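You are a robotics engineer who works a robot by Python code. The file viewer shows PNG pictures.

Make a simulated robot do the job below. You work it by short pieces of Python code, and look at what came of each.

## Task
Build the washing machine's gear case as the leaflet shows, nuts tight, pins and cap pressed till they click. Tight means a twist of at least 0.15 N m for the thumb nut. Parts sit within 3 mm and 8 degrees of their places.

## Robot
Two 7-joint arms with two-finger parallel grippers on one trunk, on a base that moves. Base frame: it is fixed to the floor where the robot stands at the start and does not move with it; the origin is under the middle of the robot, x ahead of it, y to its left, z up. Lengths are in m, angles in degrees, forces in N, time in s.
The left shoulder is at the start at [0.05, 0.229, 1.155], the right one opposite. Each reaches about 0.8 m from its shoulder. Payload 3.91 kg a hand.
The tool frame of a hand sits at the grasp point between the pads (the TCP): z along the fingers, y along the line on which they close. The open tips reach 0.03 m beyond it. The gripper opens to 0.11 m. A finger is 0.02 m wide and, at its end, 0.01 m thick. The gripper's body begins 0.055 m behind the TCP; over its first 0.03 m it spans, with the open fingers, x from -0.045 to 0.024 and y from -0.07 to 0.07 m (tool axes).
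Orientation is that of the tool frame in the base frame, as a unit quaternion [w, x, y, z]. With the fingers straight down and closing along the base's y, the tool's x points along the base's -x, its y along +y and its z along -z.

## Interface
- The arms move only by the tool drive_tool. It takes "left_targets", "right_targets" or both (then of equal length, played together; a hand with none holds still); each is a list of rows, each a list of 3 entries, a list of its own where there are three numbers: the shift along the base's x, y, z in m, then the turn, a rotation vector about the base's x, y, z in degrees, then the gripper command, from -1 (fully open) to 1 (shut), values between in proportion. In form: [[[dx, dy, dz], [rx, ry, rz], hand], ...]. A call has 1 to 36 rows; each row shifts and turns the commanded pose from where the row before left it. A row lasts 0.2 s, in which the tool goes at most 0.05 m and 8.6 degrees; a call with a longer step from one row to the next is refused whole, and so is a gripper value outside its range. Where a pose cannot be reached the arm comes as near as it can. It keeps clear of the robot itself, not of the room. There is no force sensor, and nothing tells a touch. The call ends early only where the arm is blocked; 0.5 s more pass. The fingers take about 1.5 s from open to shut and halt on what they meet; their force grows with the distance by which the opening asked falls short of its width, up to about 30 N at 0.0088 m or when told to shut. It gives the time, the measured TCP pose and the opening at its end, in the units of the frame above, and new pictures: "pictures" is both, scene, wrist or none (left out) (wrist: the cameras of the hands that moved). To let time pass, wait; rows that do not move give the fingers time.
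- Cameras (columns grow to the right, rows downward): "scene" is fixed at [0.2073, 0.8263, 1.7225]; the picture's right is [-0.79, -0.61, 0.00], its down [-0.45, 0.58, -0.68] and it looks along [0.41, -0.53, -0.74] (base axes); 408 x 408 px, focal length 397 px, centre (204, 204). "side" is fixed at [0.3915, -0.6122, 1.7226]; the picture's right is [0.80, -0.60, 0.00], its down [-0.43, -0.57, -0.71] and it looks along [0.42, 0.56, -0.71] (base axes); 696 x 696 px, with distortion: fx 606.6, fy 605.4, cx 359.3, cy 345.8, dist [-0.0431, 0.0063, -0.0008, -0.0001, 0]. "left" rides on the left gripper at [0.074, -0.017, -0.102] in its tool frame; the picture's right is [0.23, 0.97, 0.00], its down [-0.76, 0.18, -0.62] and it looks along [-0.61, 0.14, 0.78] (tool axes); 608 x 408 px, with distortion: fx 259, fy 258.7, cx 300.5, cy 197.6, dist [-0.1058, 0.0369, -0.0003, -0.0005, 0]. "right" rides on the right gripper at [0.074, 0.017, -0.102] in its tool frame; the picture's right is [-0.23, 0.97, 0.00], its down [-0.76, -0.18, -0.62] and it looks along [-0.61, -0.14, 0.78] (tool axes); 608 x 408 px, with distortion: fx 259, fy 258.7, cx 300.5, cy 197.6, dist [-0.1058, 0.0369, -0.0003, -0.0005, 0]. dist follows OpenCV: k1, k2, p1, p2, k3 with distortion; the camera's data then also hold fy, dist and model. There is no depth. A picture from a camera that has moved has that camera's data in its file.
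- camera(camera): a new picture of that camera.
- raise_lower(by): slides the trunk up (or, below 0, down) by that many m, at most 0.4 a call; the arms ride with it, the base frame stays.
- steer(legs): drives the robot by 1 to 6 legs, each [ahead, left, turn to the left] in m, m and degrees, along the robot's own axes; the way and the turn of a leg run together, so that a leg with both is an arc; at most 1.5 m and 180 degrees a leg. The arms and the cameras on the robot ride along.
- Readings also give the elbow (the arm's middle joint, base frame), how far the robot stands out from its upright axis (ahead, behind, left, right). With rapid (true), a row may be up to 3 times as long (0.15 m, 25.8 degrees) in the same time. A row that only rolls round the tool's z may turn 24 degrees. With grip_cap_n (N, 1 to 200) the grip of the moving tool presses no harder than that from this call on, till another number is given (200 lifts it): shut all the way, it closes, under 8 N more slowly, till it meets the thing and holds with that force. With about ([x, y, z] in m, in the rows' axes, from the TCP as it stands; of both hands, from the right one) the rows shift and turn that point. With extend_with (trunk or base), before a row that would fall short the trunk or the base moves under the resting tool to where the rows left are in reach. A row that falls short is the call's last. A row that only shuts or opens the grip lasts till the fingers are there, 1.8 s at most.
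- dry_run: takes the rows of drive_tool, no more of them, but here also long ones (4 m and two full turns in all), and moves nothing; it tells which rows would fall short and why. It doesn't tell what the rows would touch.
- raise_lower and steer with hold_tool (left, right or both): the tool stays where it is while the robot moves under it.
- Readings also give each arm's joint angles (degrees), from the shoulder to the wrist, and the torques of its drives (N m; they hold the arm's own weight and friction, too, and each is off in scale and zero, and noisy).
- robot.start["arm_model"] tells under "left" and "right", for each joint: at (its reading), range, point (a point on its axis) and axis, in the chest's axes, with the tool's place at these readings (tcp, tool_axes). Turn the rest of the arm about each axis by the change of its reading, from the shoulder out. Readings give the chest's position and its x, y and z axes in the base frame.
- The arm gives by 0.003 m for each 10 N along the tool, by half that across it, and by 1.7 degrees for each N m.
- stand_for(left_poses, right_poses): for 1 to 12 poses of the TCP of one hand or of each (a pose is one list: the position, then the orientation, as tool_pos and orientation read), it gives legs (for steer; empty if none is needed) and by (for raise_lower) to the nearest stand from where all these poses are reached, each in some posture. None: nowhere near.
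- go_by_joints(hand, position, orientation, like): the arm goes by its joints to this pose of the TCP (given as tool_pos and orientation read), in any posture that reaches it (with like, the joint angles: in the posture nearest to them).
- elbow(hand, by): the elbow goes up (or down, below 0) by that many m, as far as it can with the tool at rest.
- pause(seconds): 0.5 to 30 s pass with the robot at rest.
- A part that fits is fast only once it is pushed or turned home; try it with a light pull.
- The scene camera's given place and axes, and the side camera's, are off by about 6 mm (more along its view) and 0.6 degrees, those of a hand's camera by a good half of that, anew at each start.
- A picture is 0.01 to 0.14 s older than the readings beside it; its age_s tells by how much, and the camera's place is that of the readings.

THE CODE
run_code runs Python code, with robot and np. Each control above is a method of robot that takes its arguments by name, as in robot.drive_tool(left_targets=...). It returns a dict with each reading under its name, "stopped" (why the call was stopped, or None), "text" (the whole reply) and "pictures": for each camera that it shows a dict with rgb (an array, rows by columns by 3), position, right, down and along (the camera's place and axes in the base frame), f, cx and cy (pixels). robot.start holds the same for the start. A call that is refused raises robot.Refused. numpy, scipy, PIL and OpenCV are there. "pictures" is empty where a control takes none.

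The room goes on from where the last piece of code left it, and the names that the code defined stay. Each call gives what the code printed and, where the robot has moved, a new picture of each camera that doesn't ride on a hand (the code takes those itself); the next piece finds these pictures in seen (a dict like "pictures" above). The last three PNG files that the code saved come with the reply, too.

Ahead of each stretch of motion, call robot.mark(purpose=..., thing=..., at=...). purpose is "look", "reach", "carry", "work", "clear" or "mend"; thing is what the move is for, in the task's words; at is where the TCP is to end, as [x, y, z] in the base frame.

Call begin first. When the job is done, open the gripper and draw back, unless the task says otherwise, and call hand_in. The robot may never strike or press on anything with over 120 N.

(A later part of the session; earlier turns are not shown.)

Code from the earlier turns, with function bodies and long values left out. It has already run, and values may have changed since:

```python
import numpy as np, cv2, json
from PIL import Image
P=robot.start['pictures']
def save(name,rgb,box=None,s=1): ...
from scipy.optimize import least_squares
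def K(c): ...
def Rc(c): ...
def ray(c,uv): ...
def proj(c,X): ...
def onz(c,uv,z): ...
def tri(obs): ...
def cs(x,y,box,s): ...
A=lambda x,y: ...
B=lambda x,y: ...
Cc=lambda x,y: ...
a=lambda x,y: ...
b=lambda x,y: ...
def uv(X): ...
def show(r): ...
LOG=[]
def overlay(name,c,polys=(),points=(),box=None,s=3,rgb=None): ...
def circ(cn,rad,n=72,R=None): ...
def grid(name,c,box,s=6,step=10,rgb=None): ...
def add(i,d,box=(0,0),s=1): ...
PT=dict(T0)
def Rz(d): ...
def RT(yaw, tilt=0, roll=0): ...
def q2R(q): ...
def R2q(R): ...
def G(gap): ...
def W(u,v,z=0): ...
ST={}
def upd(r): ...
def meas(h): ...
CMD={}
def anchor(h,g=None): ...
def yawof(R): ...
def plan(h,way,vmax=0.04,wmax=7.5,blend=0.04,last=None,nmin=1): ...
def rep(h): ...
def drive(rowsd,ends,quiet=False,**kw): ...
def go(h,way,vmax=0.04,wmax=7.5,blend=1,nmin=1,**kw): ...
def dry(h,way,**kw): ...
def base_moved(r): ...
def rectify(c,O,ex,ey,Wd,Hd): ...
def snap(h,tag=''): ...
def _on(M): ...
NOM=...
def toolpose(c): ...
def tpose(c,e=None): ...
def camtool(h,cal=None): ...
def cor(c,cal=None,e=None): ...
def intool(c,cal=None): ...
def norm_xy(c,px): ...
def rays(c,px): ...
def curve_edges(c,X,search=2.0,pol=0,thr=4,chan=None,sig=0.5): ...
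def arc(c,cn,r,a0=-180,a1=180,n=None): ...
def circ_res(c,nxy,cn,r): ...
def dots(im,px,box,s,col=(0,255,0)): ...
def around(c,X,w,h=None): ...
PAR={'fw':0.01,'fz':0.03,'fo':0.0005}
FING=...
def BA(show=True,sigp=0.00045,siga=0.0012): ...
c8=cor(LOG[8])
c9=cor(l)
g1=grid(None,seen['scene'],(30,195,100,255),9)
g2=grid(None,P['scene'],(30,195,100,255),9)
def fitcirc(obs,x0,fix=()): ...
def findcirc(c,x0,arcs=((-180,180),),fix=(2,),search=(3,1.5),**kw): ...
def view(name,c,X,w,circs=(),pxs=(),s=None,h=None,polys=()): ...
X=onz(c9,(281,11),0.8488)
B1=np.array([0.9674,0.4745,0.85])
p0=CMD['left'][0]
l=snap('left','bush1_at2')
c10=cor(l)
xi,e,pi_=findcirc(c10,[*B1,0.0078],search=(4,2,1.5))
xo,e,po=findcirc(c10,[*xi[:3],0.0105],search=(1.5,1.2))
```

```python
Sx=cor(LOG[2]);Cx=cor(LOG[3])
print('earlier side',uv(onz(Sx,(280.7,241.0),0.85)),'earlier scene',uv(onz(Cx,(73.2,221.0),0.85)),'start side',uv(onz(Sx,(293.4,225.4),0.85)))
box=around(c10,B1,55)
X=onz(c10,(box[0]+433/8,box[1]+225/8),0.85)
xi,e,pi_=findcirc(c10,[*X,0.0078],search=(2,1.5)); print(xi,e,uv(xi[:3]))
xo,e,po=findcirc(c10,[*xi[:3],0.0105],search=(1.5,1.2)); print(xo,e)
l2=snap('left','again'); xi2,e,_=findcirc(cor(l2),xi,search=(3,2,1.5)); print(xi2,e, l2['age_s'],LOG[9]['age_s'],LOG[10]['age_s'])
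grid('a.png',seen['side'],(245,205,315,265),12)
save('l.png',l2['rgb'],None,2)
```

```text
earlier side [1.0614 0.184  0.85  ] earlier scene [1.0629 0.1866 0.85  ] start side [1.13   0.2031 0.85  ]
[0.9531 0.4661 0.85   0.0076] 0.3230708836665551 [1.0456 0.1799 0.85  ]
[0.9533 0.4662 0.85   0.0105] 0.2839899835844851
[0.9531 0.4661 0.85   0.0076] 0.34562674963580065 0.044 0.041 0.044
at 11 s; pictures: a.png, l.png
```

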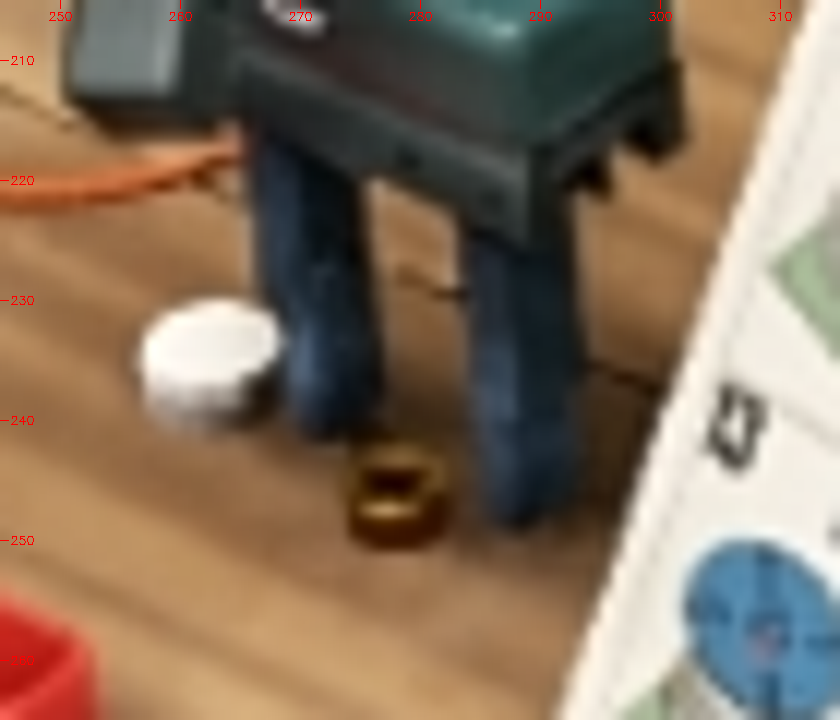

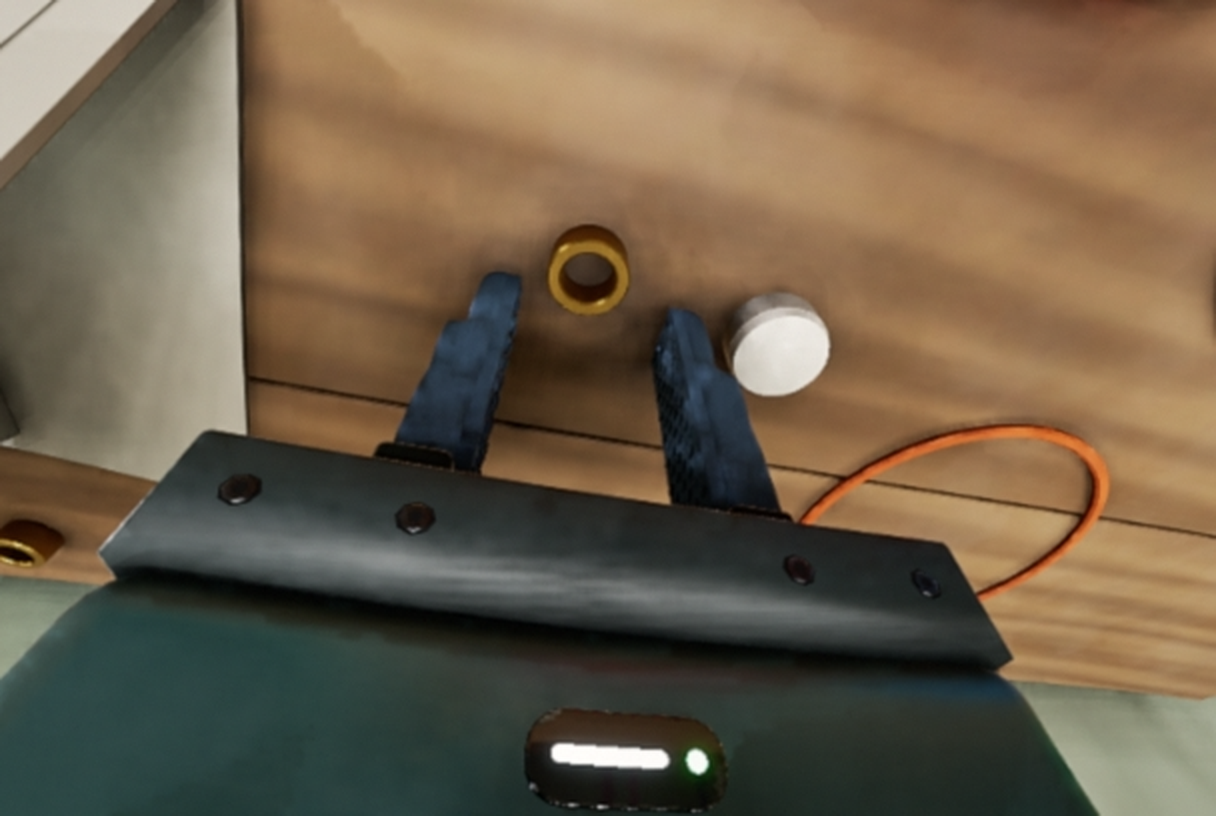

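```python
B1=np.array([*xi[:2],0.851])
robot.mark(purpose='mend',thing='bushing',at=[float(B1[0]),float(B1[1]),0.8745])
go('left',[([B1[0]-0.0004,B1[1]-0.0002,0.875],None,None)],vmax=0.012)
l=snap('left','bush1_at3'); c11=cor(l)
xi,e,pi_=findcirc(c11,[*B1,0.0078],search=(3,2,1.5)); print(xi,e)
xo,e,po=findcirc(c11,[*xi[:3],0.0105],search=(1.5,1.2)); print(xo,e)
view('a.png',c11,B1,55,[xi,xo,[*xi[:2],0.839,0.0112]],[pi_,po])
p,R=tpose(l); print(R.T@(xi[:3]-p))
```

```text
left t=11.7 pos [0.9534 0.4663 0.8738] uv [1.046 0.18 ] err_mm [ 0.7  0.4 -1.2] rot_err [0.08 0.24 0.24] yaw 16.4 gap 0.0413 q [79.1, 60.6, -91.1, 84.9, -94.4, 79.2, -138.9] stop None
[0.9528 0.4667 0.851  0.0075] 0.1252198949656352
[0.9527 0.4666 0.851  0.0107] 0.4044389855425277
[-0.0004  0.001   0.0234]
at 12 s; pictures: scene, side, a.png
```

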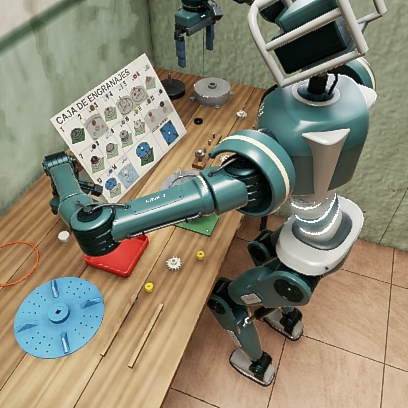

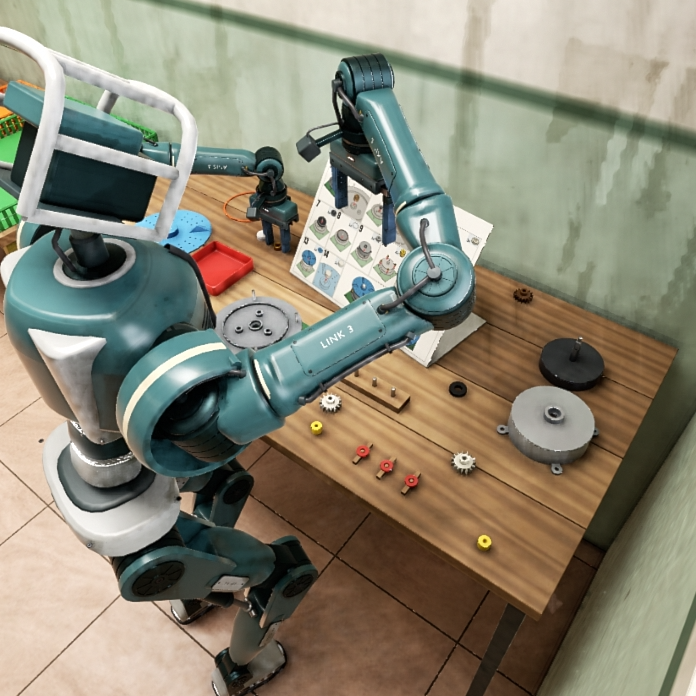

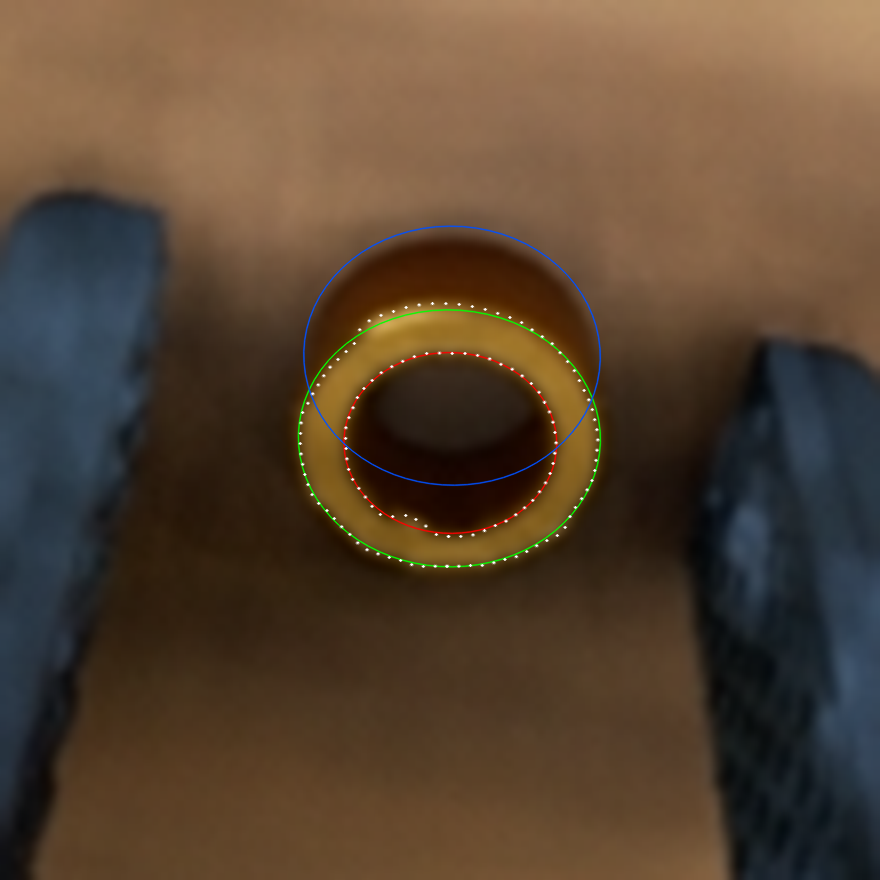

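```python
def grip(h,g,cap=None,dp=None,n=1,**kw):
    if cap: kw['grip_cap_n']=cap
    rows=[]; p=CMD[h][0]
    if dp is not None: rows.append([[float(x) for x in dp],[0,0,0],CMD[h][2]]); p=p+np.array(dp)
    rows+=[[[0,0,0],[0,0,0],float(g)]]*n
    return drive({h:rows},{h:[p,CMD[h][1],g]},**kw)
robot.mark(purpose='reach',thing='bushing',at=[float(B1[0]),float(B1[1]),0.876])
grip('left',1,cap=18,dp=[0,0,0.001])
l=snap('left','bush1_grip'); c=cor(l)
xi,e,pi_=findcirc(c,[*B1,0.0076],search=(3,2,1.5)); print(xi,e)
p,R=tpose(l); print(R.T@(xi[:3]-p))
view('a.png',c,B1,55,[xi],[pi_])
```

```text
left t=12.9 pos [0.9522 0.4646 0.8762] uv [1.0443 0.1787] err_mm [-0.5 -1.3  0.2] rot_err [0.08 0.24 0.24] yaw 16.4 gap 0.0209 q [79.2, 60.6, -91.0, 85.0, -94.3, 79.5, -138.9] stop None
[0.9529 0.4644 0.851  0.0075] 0.2542994337178382
[-0.0009 -0.      0.0251]
at 13 s; pictures: scene, side, a.png
```

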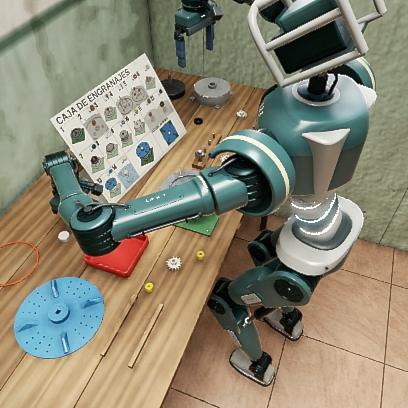

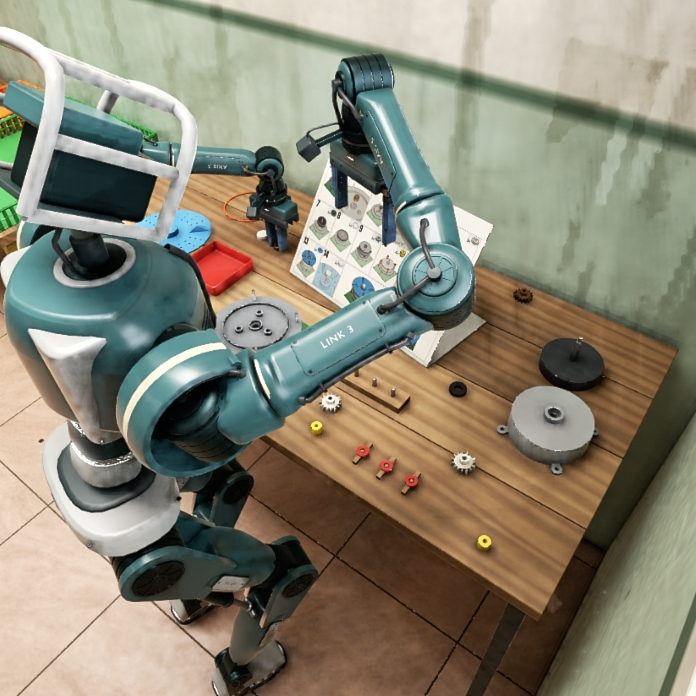

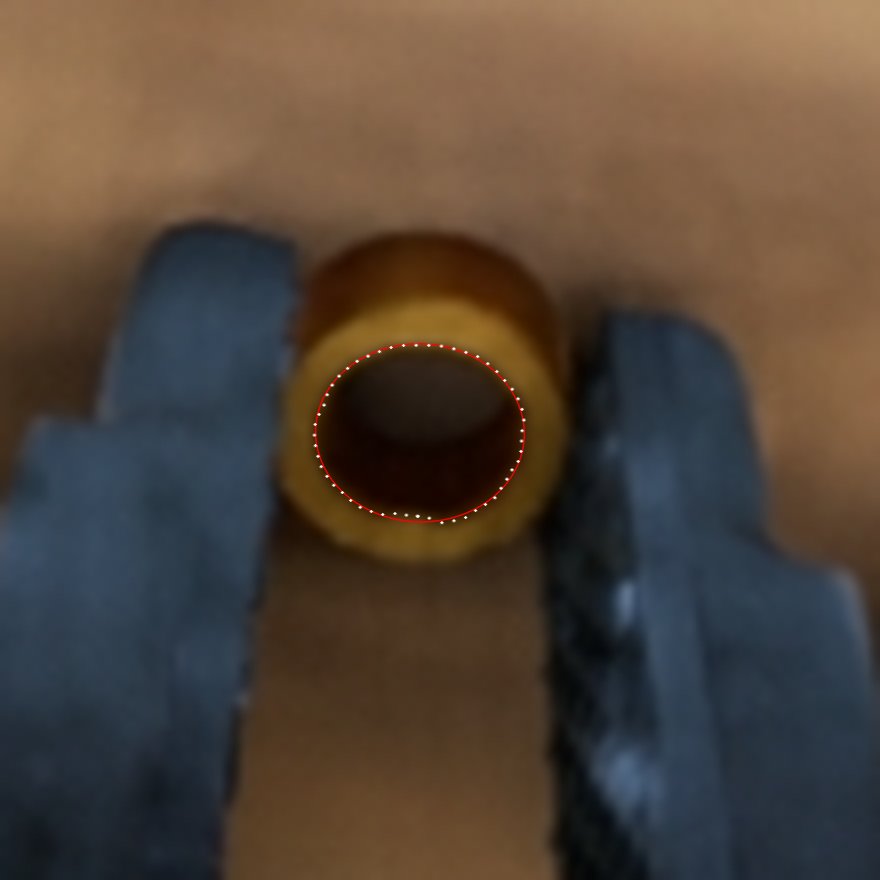

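```python
def go2(wl,wr,vmax=0.04,wmax=7.5,**kw):
    a_,ea=plan('left',wl,vmax,wmax); b_,eb=plan('right',wr,vmax,wmax)
    n=max(len(a_),len(b_)); a_,ea=plan('left',wl,vmax,wmax,nmin=n); b_,eb=plan('right',wr,vmax,wmax,nmin=n)
    return drive({'left':a_,'right':b_},{'left':ea,'right':eb},**kw)
CEN=PT['centre'].copy(); SUN=PT['sun'].copy(); print(CEN,SUN)
wl=[(CMD['left'][0]+[-0.01,0,0.06],None,None),(W(0.93,0.14,0.985),RT(5),None),([CEN[0],CEN[1],0.975],RT(-13.7),None)]
wr=[([SUN[0],SUN[1],1.0],RT(40),G(0.045))]
dry('left',wl);dry('right',wr)
robot.mark(purpose='carry',thing='bushing',at=[float(CEN[0]),float(CEN[1]),0.927])
go2(wl,wr)
l=snap('left','cen_hover');rr=snap('right','sun_hover')
save('l.png',l['rgb'],None,2);save('r.png',rr['rgb'],None,2)
```

```text
[0.7494 0.2093 0.8938] [0.8369 0.0521 0.8948]
12 rows: every row is in reach
8 rows: every row is in reach
left t=16.0 pos [0.7486 0.2093 0.9756] uv [ 0.7773 -0.0092] err_mm [-0.8 -0.   0.6] rot_err [0.14 0.21 0.03] yaw -13.7 gap 0.0204 q [90.1, 43.7, -87.7, 137.5, -88.1, 91.5, -99.7] stop None
right t=16.0 pos [0.8392 0.0523 1.0026] uv [ 0.8201 -0.1853] err_mm [2.3 0.2 2.6] rot_err [-0.11 -0.04 -0.01] yaw 40.0 gap 0.0455 q [100.8, 22.0, -94.6, 109.3, -80.8, 86.3, -133.4] stop None
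at 16 s; pictures: scene, side, l.png, r.png
```

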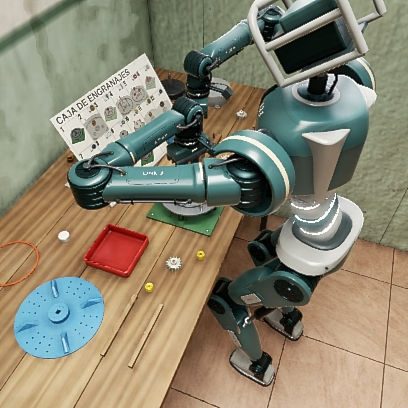

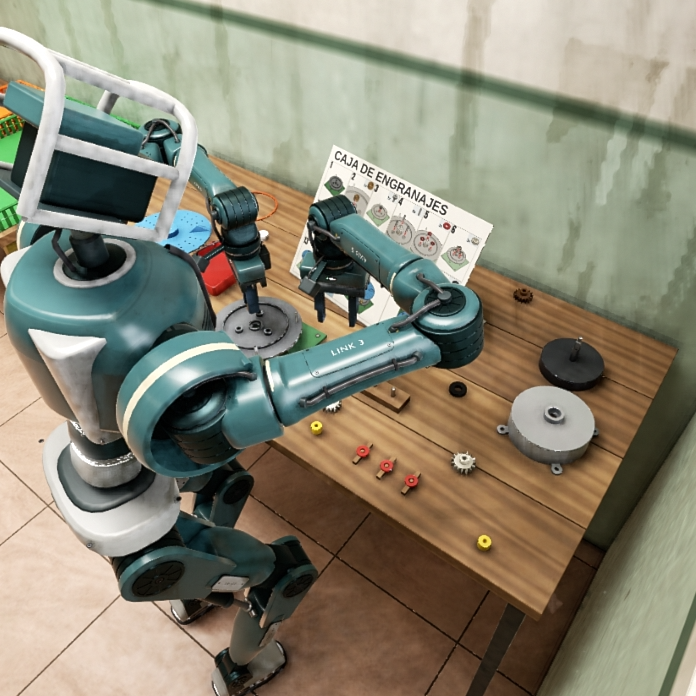

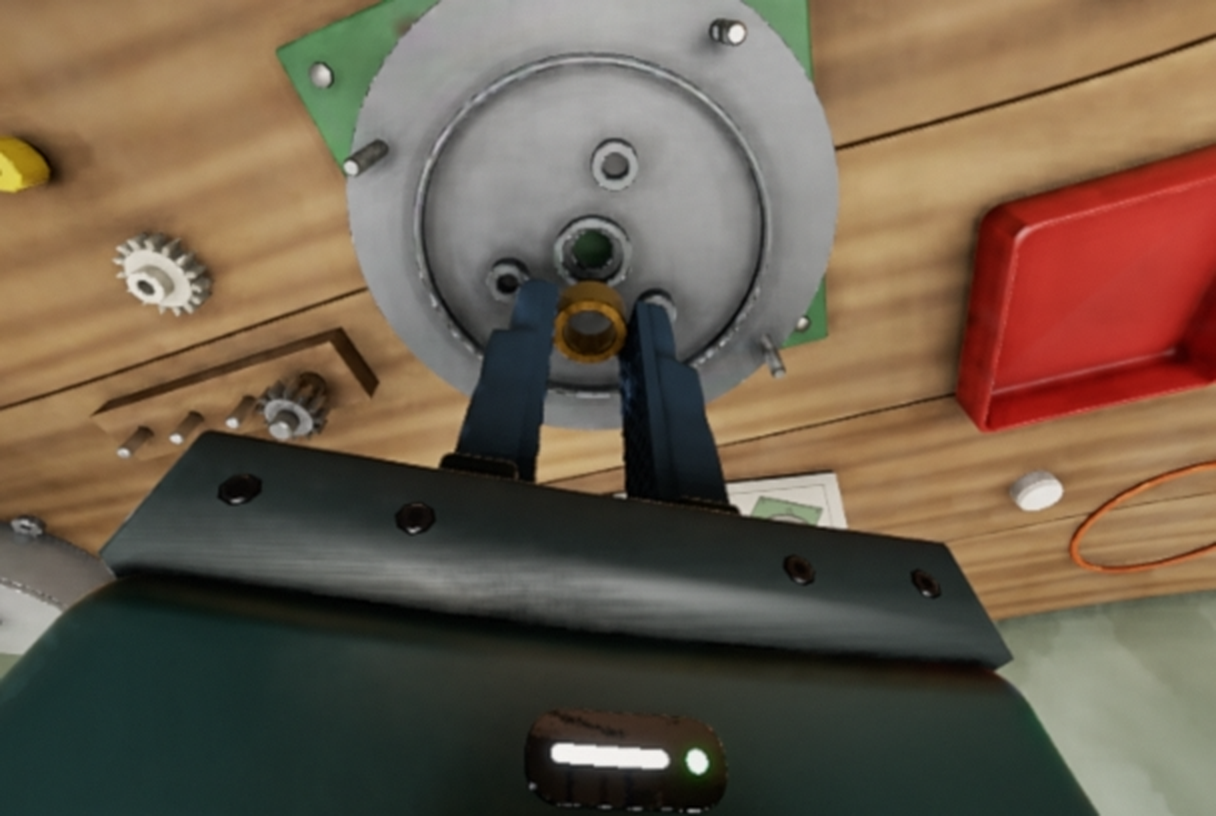

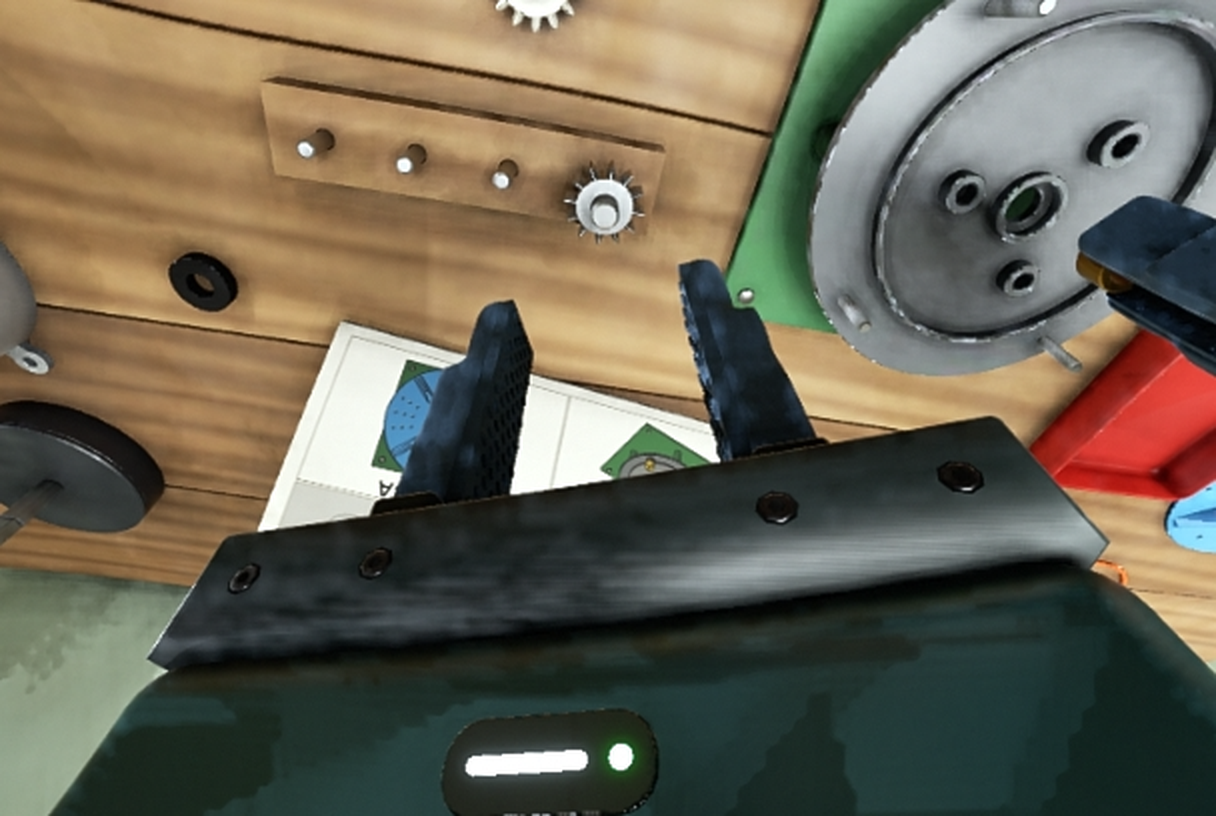

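```python
print(l['i'],rr['i'])
grid('a.png',l,(165,0,425,220),5)
grid('b.png',rr,(400,0,608,195),6)
grid('c.png',rr,(120,20,400,200),5)
```

```text
14 15
at 16 s; pictures: a.png, b.png, c.png
```

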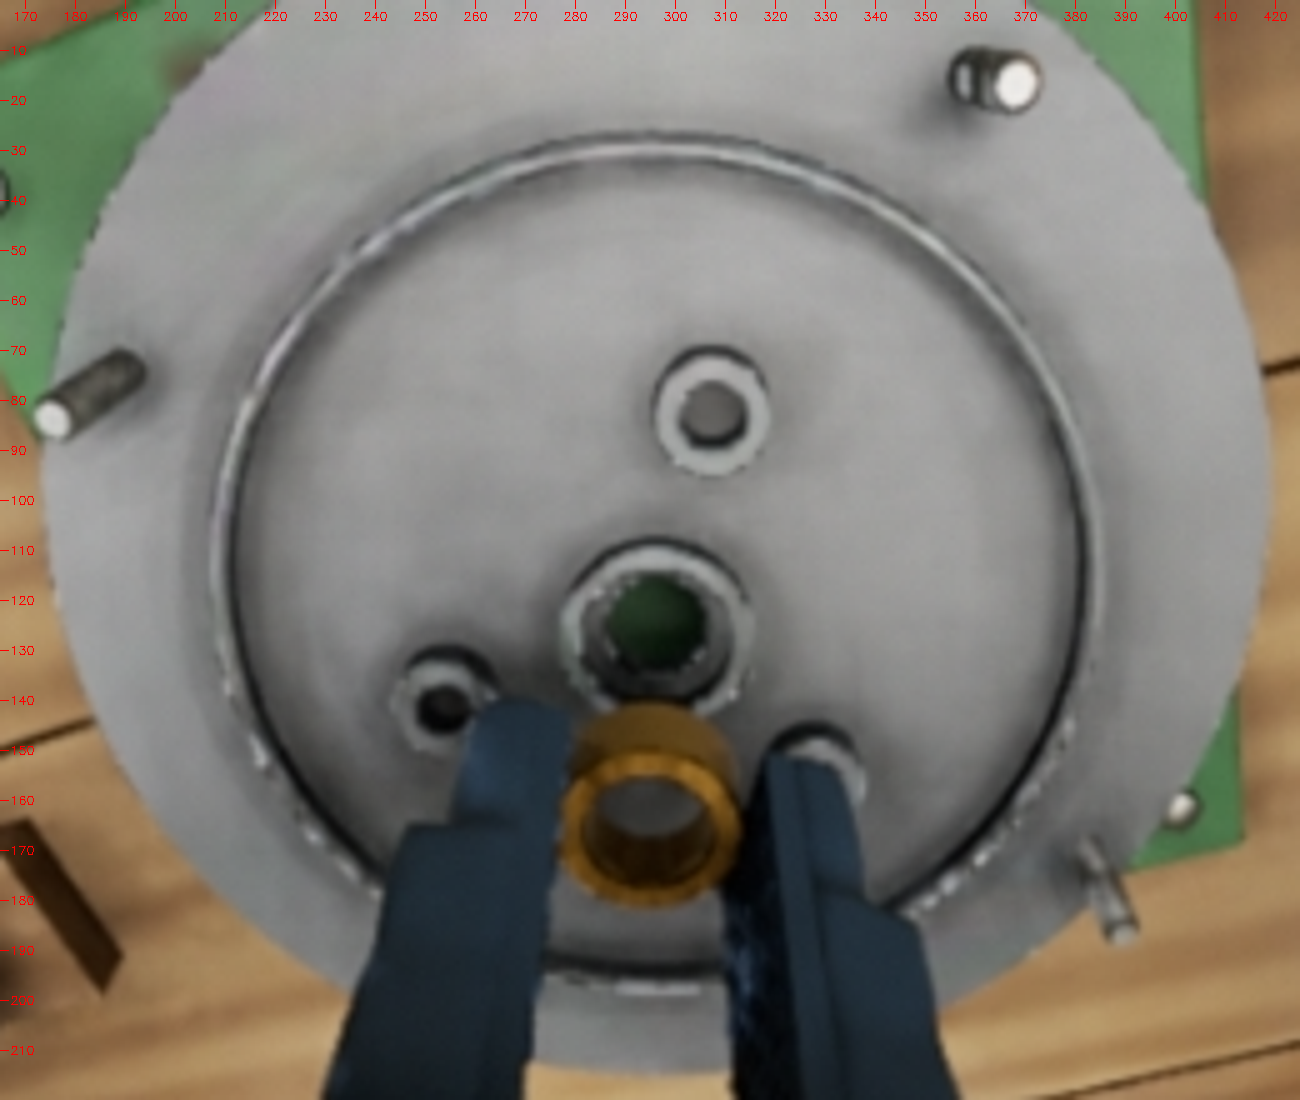

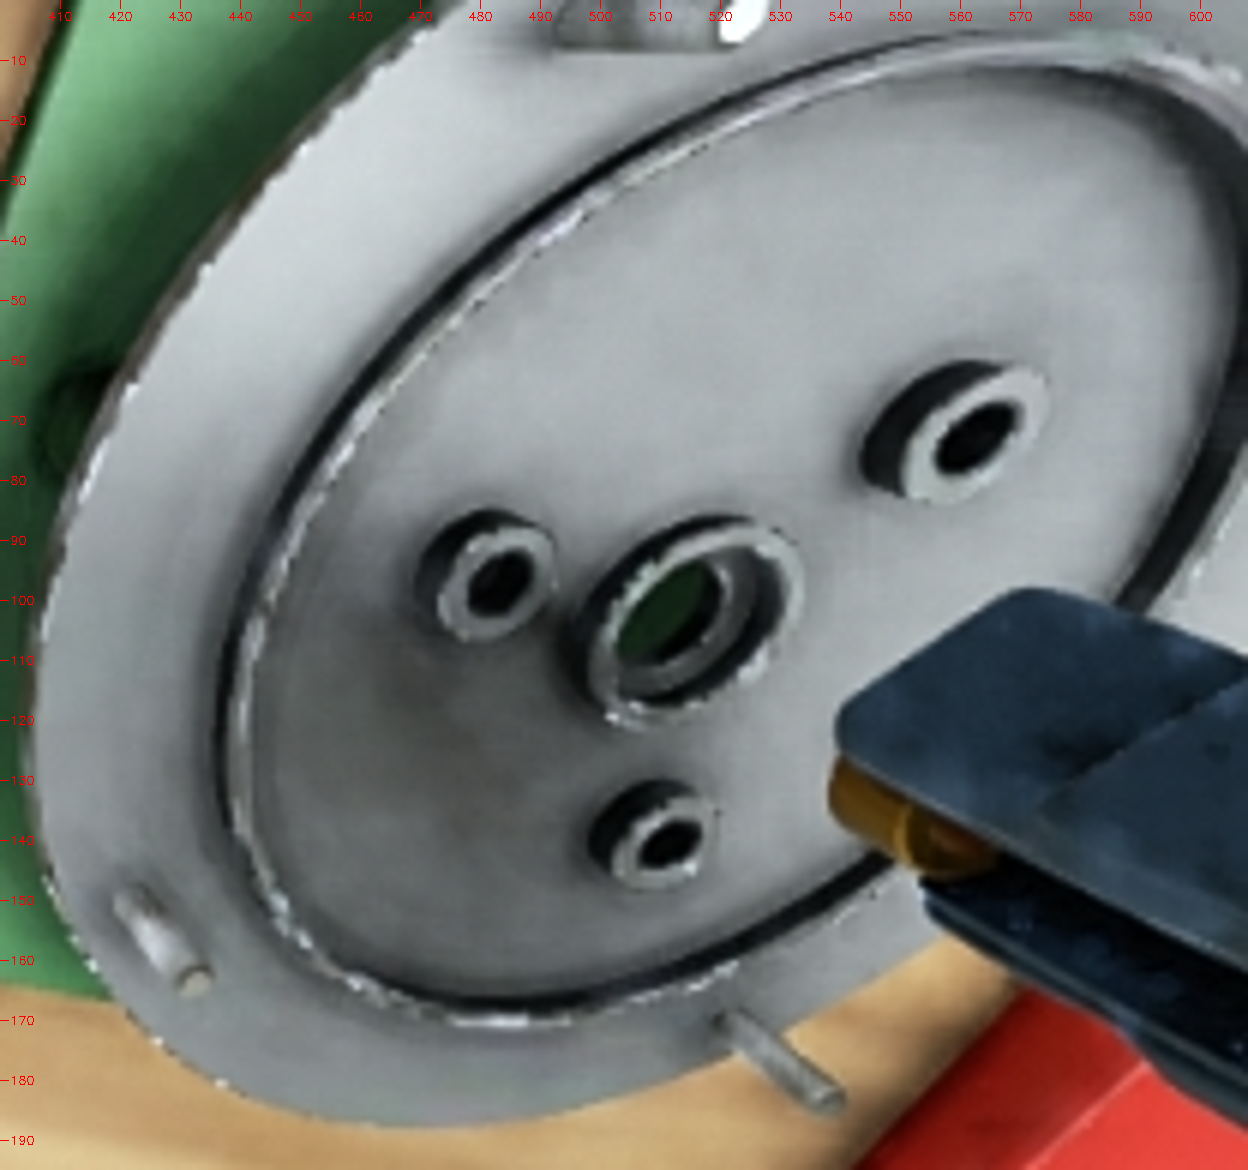

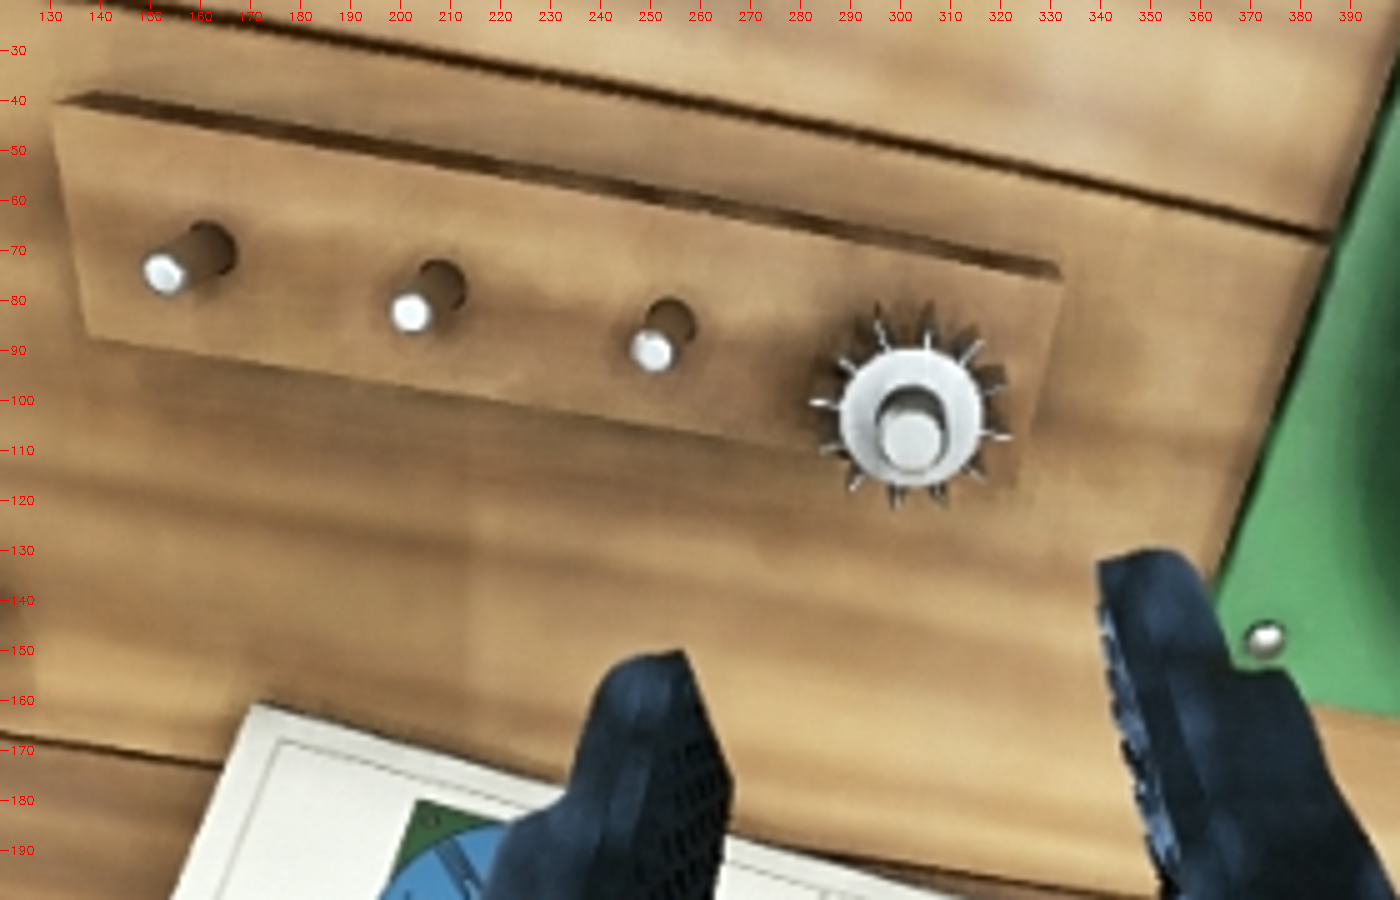

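```python
add(14,dict(boss1=(712,415),boss3=(443,707),centre=(657,634),stud_fl=(1016,82),stud_fr=(53,419),stud_bl=(1121,929),scr_bl=(1182,808)),(165,0),5)
add(14,dict(scr_fr=(321,75),gearA=(145,289),sun=(279,432),pin1=(232,424),pin2=(177,438),pin3=(124,452),cap=(1040,494),leafBL=(835,472)),s=2)
add(15,dict(boss1=(975,435),boss3=(501,581),boss2=(668,842),centre=(694,626),stud_br=(196,979),stud_bl=(829,1099)),(400,0),6)
add(15,dict(pin3=(163,273),pin2=(411,313),pin1=(653,351),sun=(912,440),scr_br=(1266,639),leafBR=(254,703)),(120,20),5)
add(15,dict(seal=(201,283)),s=2)
FING+=[(15,0.045,-1,1,256.6,150.0),(15,0.045,-1,-1,266.8,176.5),(15,0.045,1,1,339.2,132.6)]
g1=grid(None,LOG[7],(160,150,240,240),7); g2=grid(None,LOG[7],(380,105,460,195),7); save('b.png',np.hstack([g1,g2]))
BA()
for k in('centre','boss1','boss2','boss3','stud_fl','stud_fr','stud_bl','stud_br','sun','pin1','pin2','pin3'): print(k,PT[k],uv(PT[k]-[*PT['centre'][:2],0]))
```

```text
left [ 3.01 -2.29 -1.76] [ 0.41 -0.16 -0.02] sd [0.28 0.33 0.69] [0.09 0.09 0.07]
right [-1.37  0.07  0.64] [ 0.49 -0.41  0.09] sd [0.29 0.34 0.95] [0.09 0.08 0.07]
{'fw': '9.72±0.10', 'fz': '29.69±0.30', 'fo': '0.97±0.18'}
[(0, 'pts', 0.39), (1, 'pts', 0.5), (2, 'pts', 0.28), (3, 'pts', 0.26), (4, 'pts', 0.21), (5, 'pts', 0.24), (6, 'pts', 0.34), (7, 'pts', 0.25), (8, 'pts', 0.06), (14, 'pts', 0.22), (15, 'pts', 0.26), ('left', 'fing', 0.29), ('right', 'fing', 0.37)]
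centre [0.7488 0.2097 0.8954] [0.     0.     0.8954]
boss1 [0.7162 0.2174 0.8984] [-0.0291  0.0166  0.8984]
boss2 [0.7723 0.2339 0.8985] [0.0294 0.0167 0.8985]
boss3 [0.7586 0.1771 0.8986] [ 0.0003 -0.034   0.8986]
stud_fl [0.6771 0.2491 0.9143] [-0.0577  0.058   0.9143]
stud_fr [0.7103 0.137  0.9152] [-0.0573 -0.059   0.9152]
stud_bl [0.7883 0.2815 0.9156] [0.0581 0.0578 0.9156]
stud_br [0.8209 0.1702 0.9163] [ 0.0582 -0.0581  0.9163]
sun [0.837  0.053  0.8959] [ 0.0407 -0.1752  0.8959]
pin1 [0.8501 0.01   0.8748] [ 0.0413 -0.2201  0.8748]
pin2 [ 0.8622 -0.0301  0.874 ] [ 0.0416 -0.262   0.874 ]
pin3 [ 0.8741 -0.0706  0.8741] [ 0.0417 -0.3043  0.8741]
at 16 s; pictures: b.png
```

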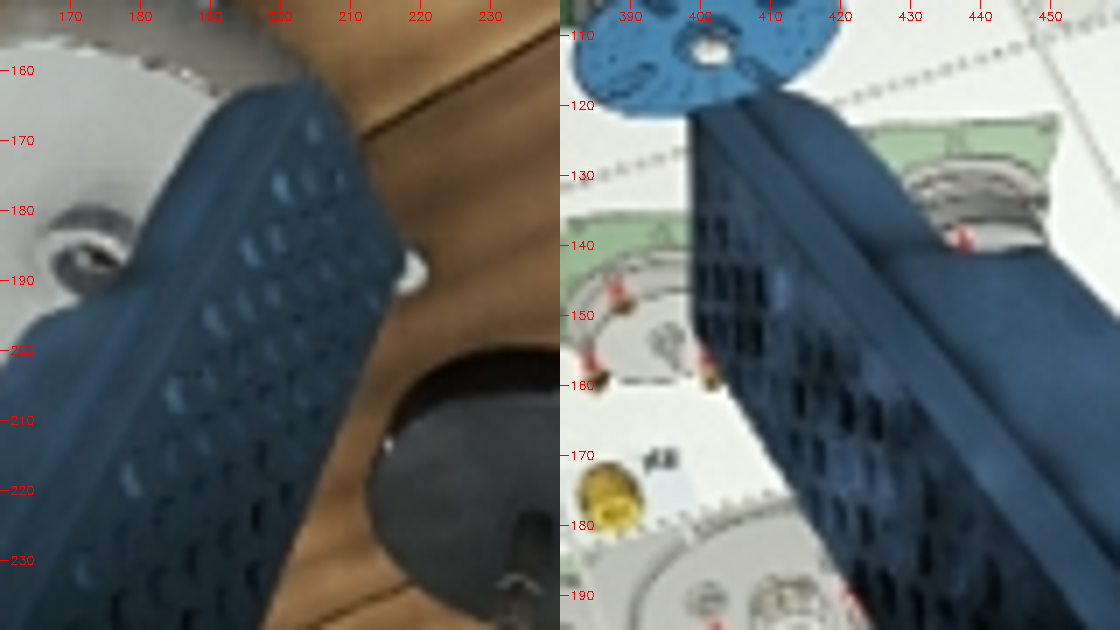

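```python
FING+=[(7,0.11,-1,1,205.2,161.2),(7,0.11,-1,-1,217.8,186.5),(7,0.11,1,1,398.4,120.8),(7,0.11,1,-1,398.7,151.5)]
def snap(h,tag=''):
    p=robot.camera(camera=h)['pictures'][h]; p=dict(p); p['cam']=h; p['tag']=tag; p['i']=len(LOG)
    p['hands']={k:(*meas(k),ST[k+'_finger_gap']) for k in NOM}
    if h in NOM:
        p['tp'],p['tR']=meas(h); p['gap']=ST[h+'_finger_gap']; p['cp'],p['cR']=CMD[h][0].copy(),CMD[h][1].copy()
    LOG.append(p); return p
for i in(14,15): LOG[i]['hands']={k:(*meas(k),ST[k+'_finger_gap']) for k in NOM}
for i in(0,1,4,5,6,7): LOG[i]['gap']=0.11
def hmask(c,extra=()):
    m=np.zeros(c['rgb'].shape[:2],np.uint8); h=c['cam']
    def box3(cc,Xs):
        Y=(Xs-cc['position'])@Rc(cc).T
        ok=(Y[:,2]>0.02)&(np.hypot(Y[:,0],Y[:,1])<2.2*Y[:,2])
        if ok.sum()>=3: cv2.fillConvexPoly(m,cv2.convexHull(np.round(proj(cc,Xs[ok])).astype(np.int32)),1)
    def fing(gap):
        out=[]
        for s_ in(-1,1):
            out.append(np.array([[x,s_*(gap/2+y),z] for x in(-0.0105,0.0105) for y in(0,0.0115) for z in(0.031,0.0)]))
            out.append(np.array([[x,s_*(gap/2+y),z] for x in(-0.0115,0.0115) for y in(0,0.019) for z in(0.011,-0.03,-0.055)]))
        return out
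    if h in NOM:
        for Xs in fing(c['gap']): box3(intool(c),Xs)
        poly=[(0,270),(35,255),(60,220),(85,198),(125,205),(475,258),(510,320),(608,380),(608,408),(0,408)] if h=='left' else [(0,370),(70,320),(100,258),(135,252),(490,198),(520,198),(545,225),(560,270),(608,290),(608,408),(0,408)]
        cv2.fillPoly(m,[np.array(poly,np.int32)],1)
    for k,(p,R,gap) in c.get('hands',{}).items():
        if k==h: continue
        for Xs in fing(gap)+[np.array([[x,y,z] for x in(-0.045,0.03) for y in(-0.072,0.072) for z in(-0.053,-0.15)])]: box3(cor(c),Xs@R.T+p)
    for Xs in extra: box3(cor(c),np.array(Xs))
    return cv2.dilate(m,np.ones((5,5),np.uint8))>0
def unmasked(px,m):
    if len(px)==0: return px
    q=np.clip(px.astype(int),0,[m.shape[1]-1,m.shape[0]-1]); return px[~m[q[:,1],q[:,0]]]
def cyl(cn,r,z0,z1): return np.vstack([circ([cn[0],cn[1],z0],r,16),circ([cn[0],cn[1],z1],r,16)])
PAR.update(cx=0.7488,cy=0.2097,ph=np.radians(16.3)*0.1,zp=0.8915,Rp=0.094,rli=0.0632,rlo=0.0655,rb=0.03375,zb=0.8985,rh=0.0046,ro=0.008,zc=0.8954,rci=0.0116,rco=0.0145)
def bossxy(p,k):
    a_=p['ph']*10+np.radians({1:150,2:30,3:-90}[k]); return p['cx']+p['rb']*np.cos(a_),p['cy']+p['rb']*np.sin(a_)
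FEAT={'rim':(lambda p:([p['cx'],p['cy'],p['zp']],p['Rp']),[(95,265)],0),
 'lip_i':(lambda p:([p['cx'],p['cy'],p['zp']],p['rli']),[(110,250)],-1),
 'lip_o':(lambda p:([p['cx'],p['cy'],p['zp']],p['rlo']),[(-50,50)],1),
 'seat_i':(lambda p:([p['cx'],p['cy'],p['zc']],p['rci']),[(-180,180)],1),
 'seat_o':(lambda p:([p['cx'],p['cy'],p['zp']],p['rco']),[(-60,60)],1)}
for k in(1,2,3):
    FEAT[f'hole{k}']=(lambda p,k=k:([*bossxy(p,k),p['zb']],p['rh']),[(-180,180)],1)
    FEAT[f'boss{k}']=(lambda p,k=k:([*bossxy(p,k),p['zp']],p['ro']),[(-60,60)],1)
def feat_edges(c,nm,search,m,par=None,thr=8):
    fn,arcs,pol=FEAT[nm]; cn,r=fn(par or PAR)
    # arcs run counter-clockwise seen from above; pol +1 = brighter outside
    return unmasked(np.vstack([curve_edges(c,arc(c,cn,r,a0,a1),search,-pol,thr) for a0,a1 in arcs]),m)
def show_feats(name,c,names,pxs,w=130,h=110,s=5,X=None):
    return view(name,c,[PAR['cx'],PAR['cy'],PAR['zp']] if X is None else X,w,[[*FEAT[n][0](PAR)[0],FEAT[n][0](PAR)[1]] for n in names],pxs,s=s,h=h)
c=cor(LOG[15]); m=hmask(LOG[15]); pxs=[feat_edges(c,n,2.5,m) for n in FEAT]; print([len(p) for p in pxs])
show_feats('a.png',c,list(FEAT),pxs,w=110,h=100,s=6)
c=cor(LOG[14]); m=hmask(LOG[14],[cyl(tpose(LOG[14])[0],0.012,0.938,0.952)]); pxs=[feat_edges(c,n,2.5,m) for n in FEAT]
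show_feats('b.png',c,list(FEAT),pxs);
```

```text
[67, 53, 67, 44, 16, 17, 9, 16, 9, 19, 10]
at 16 s; pictures: a.png, b.png
```

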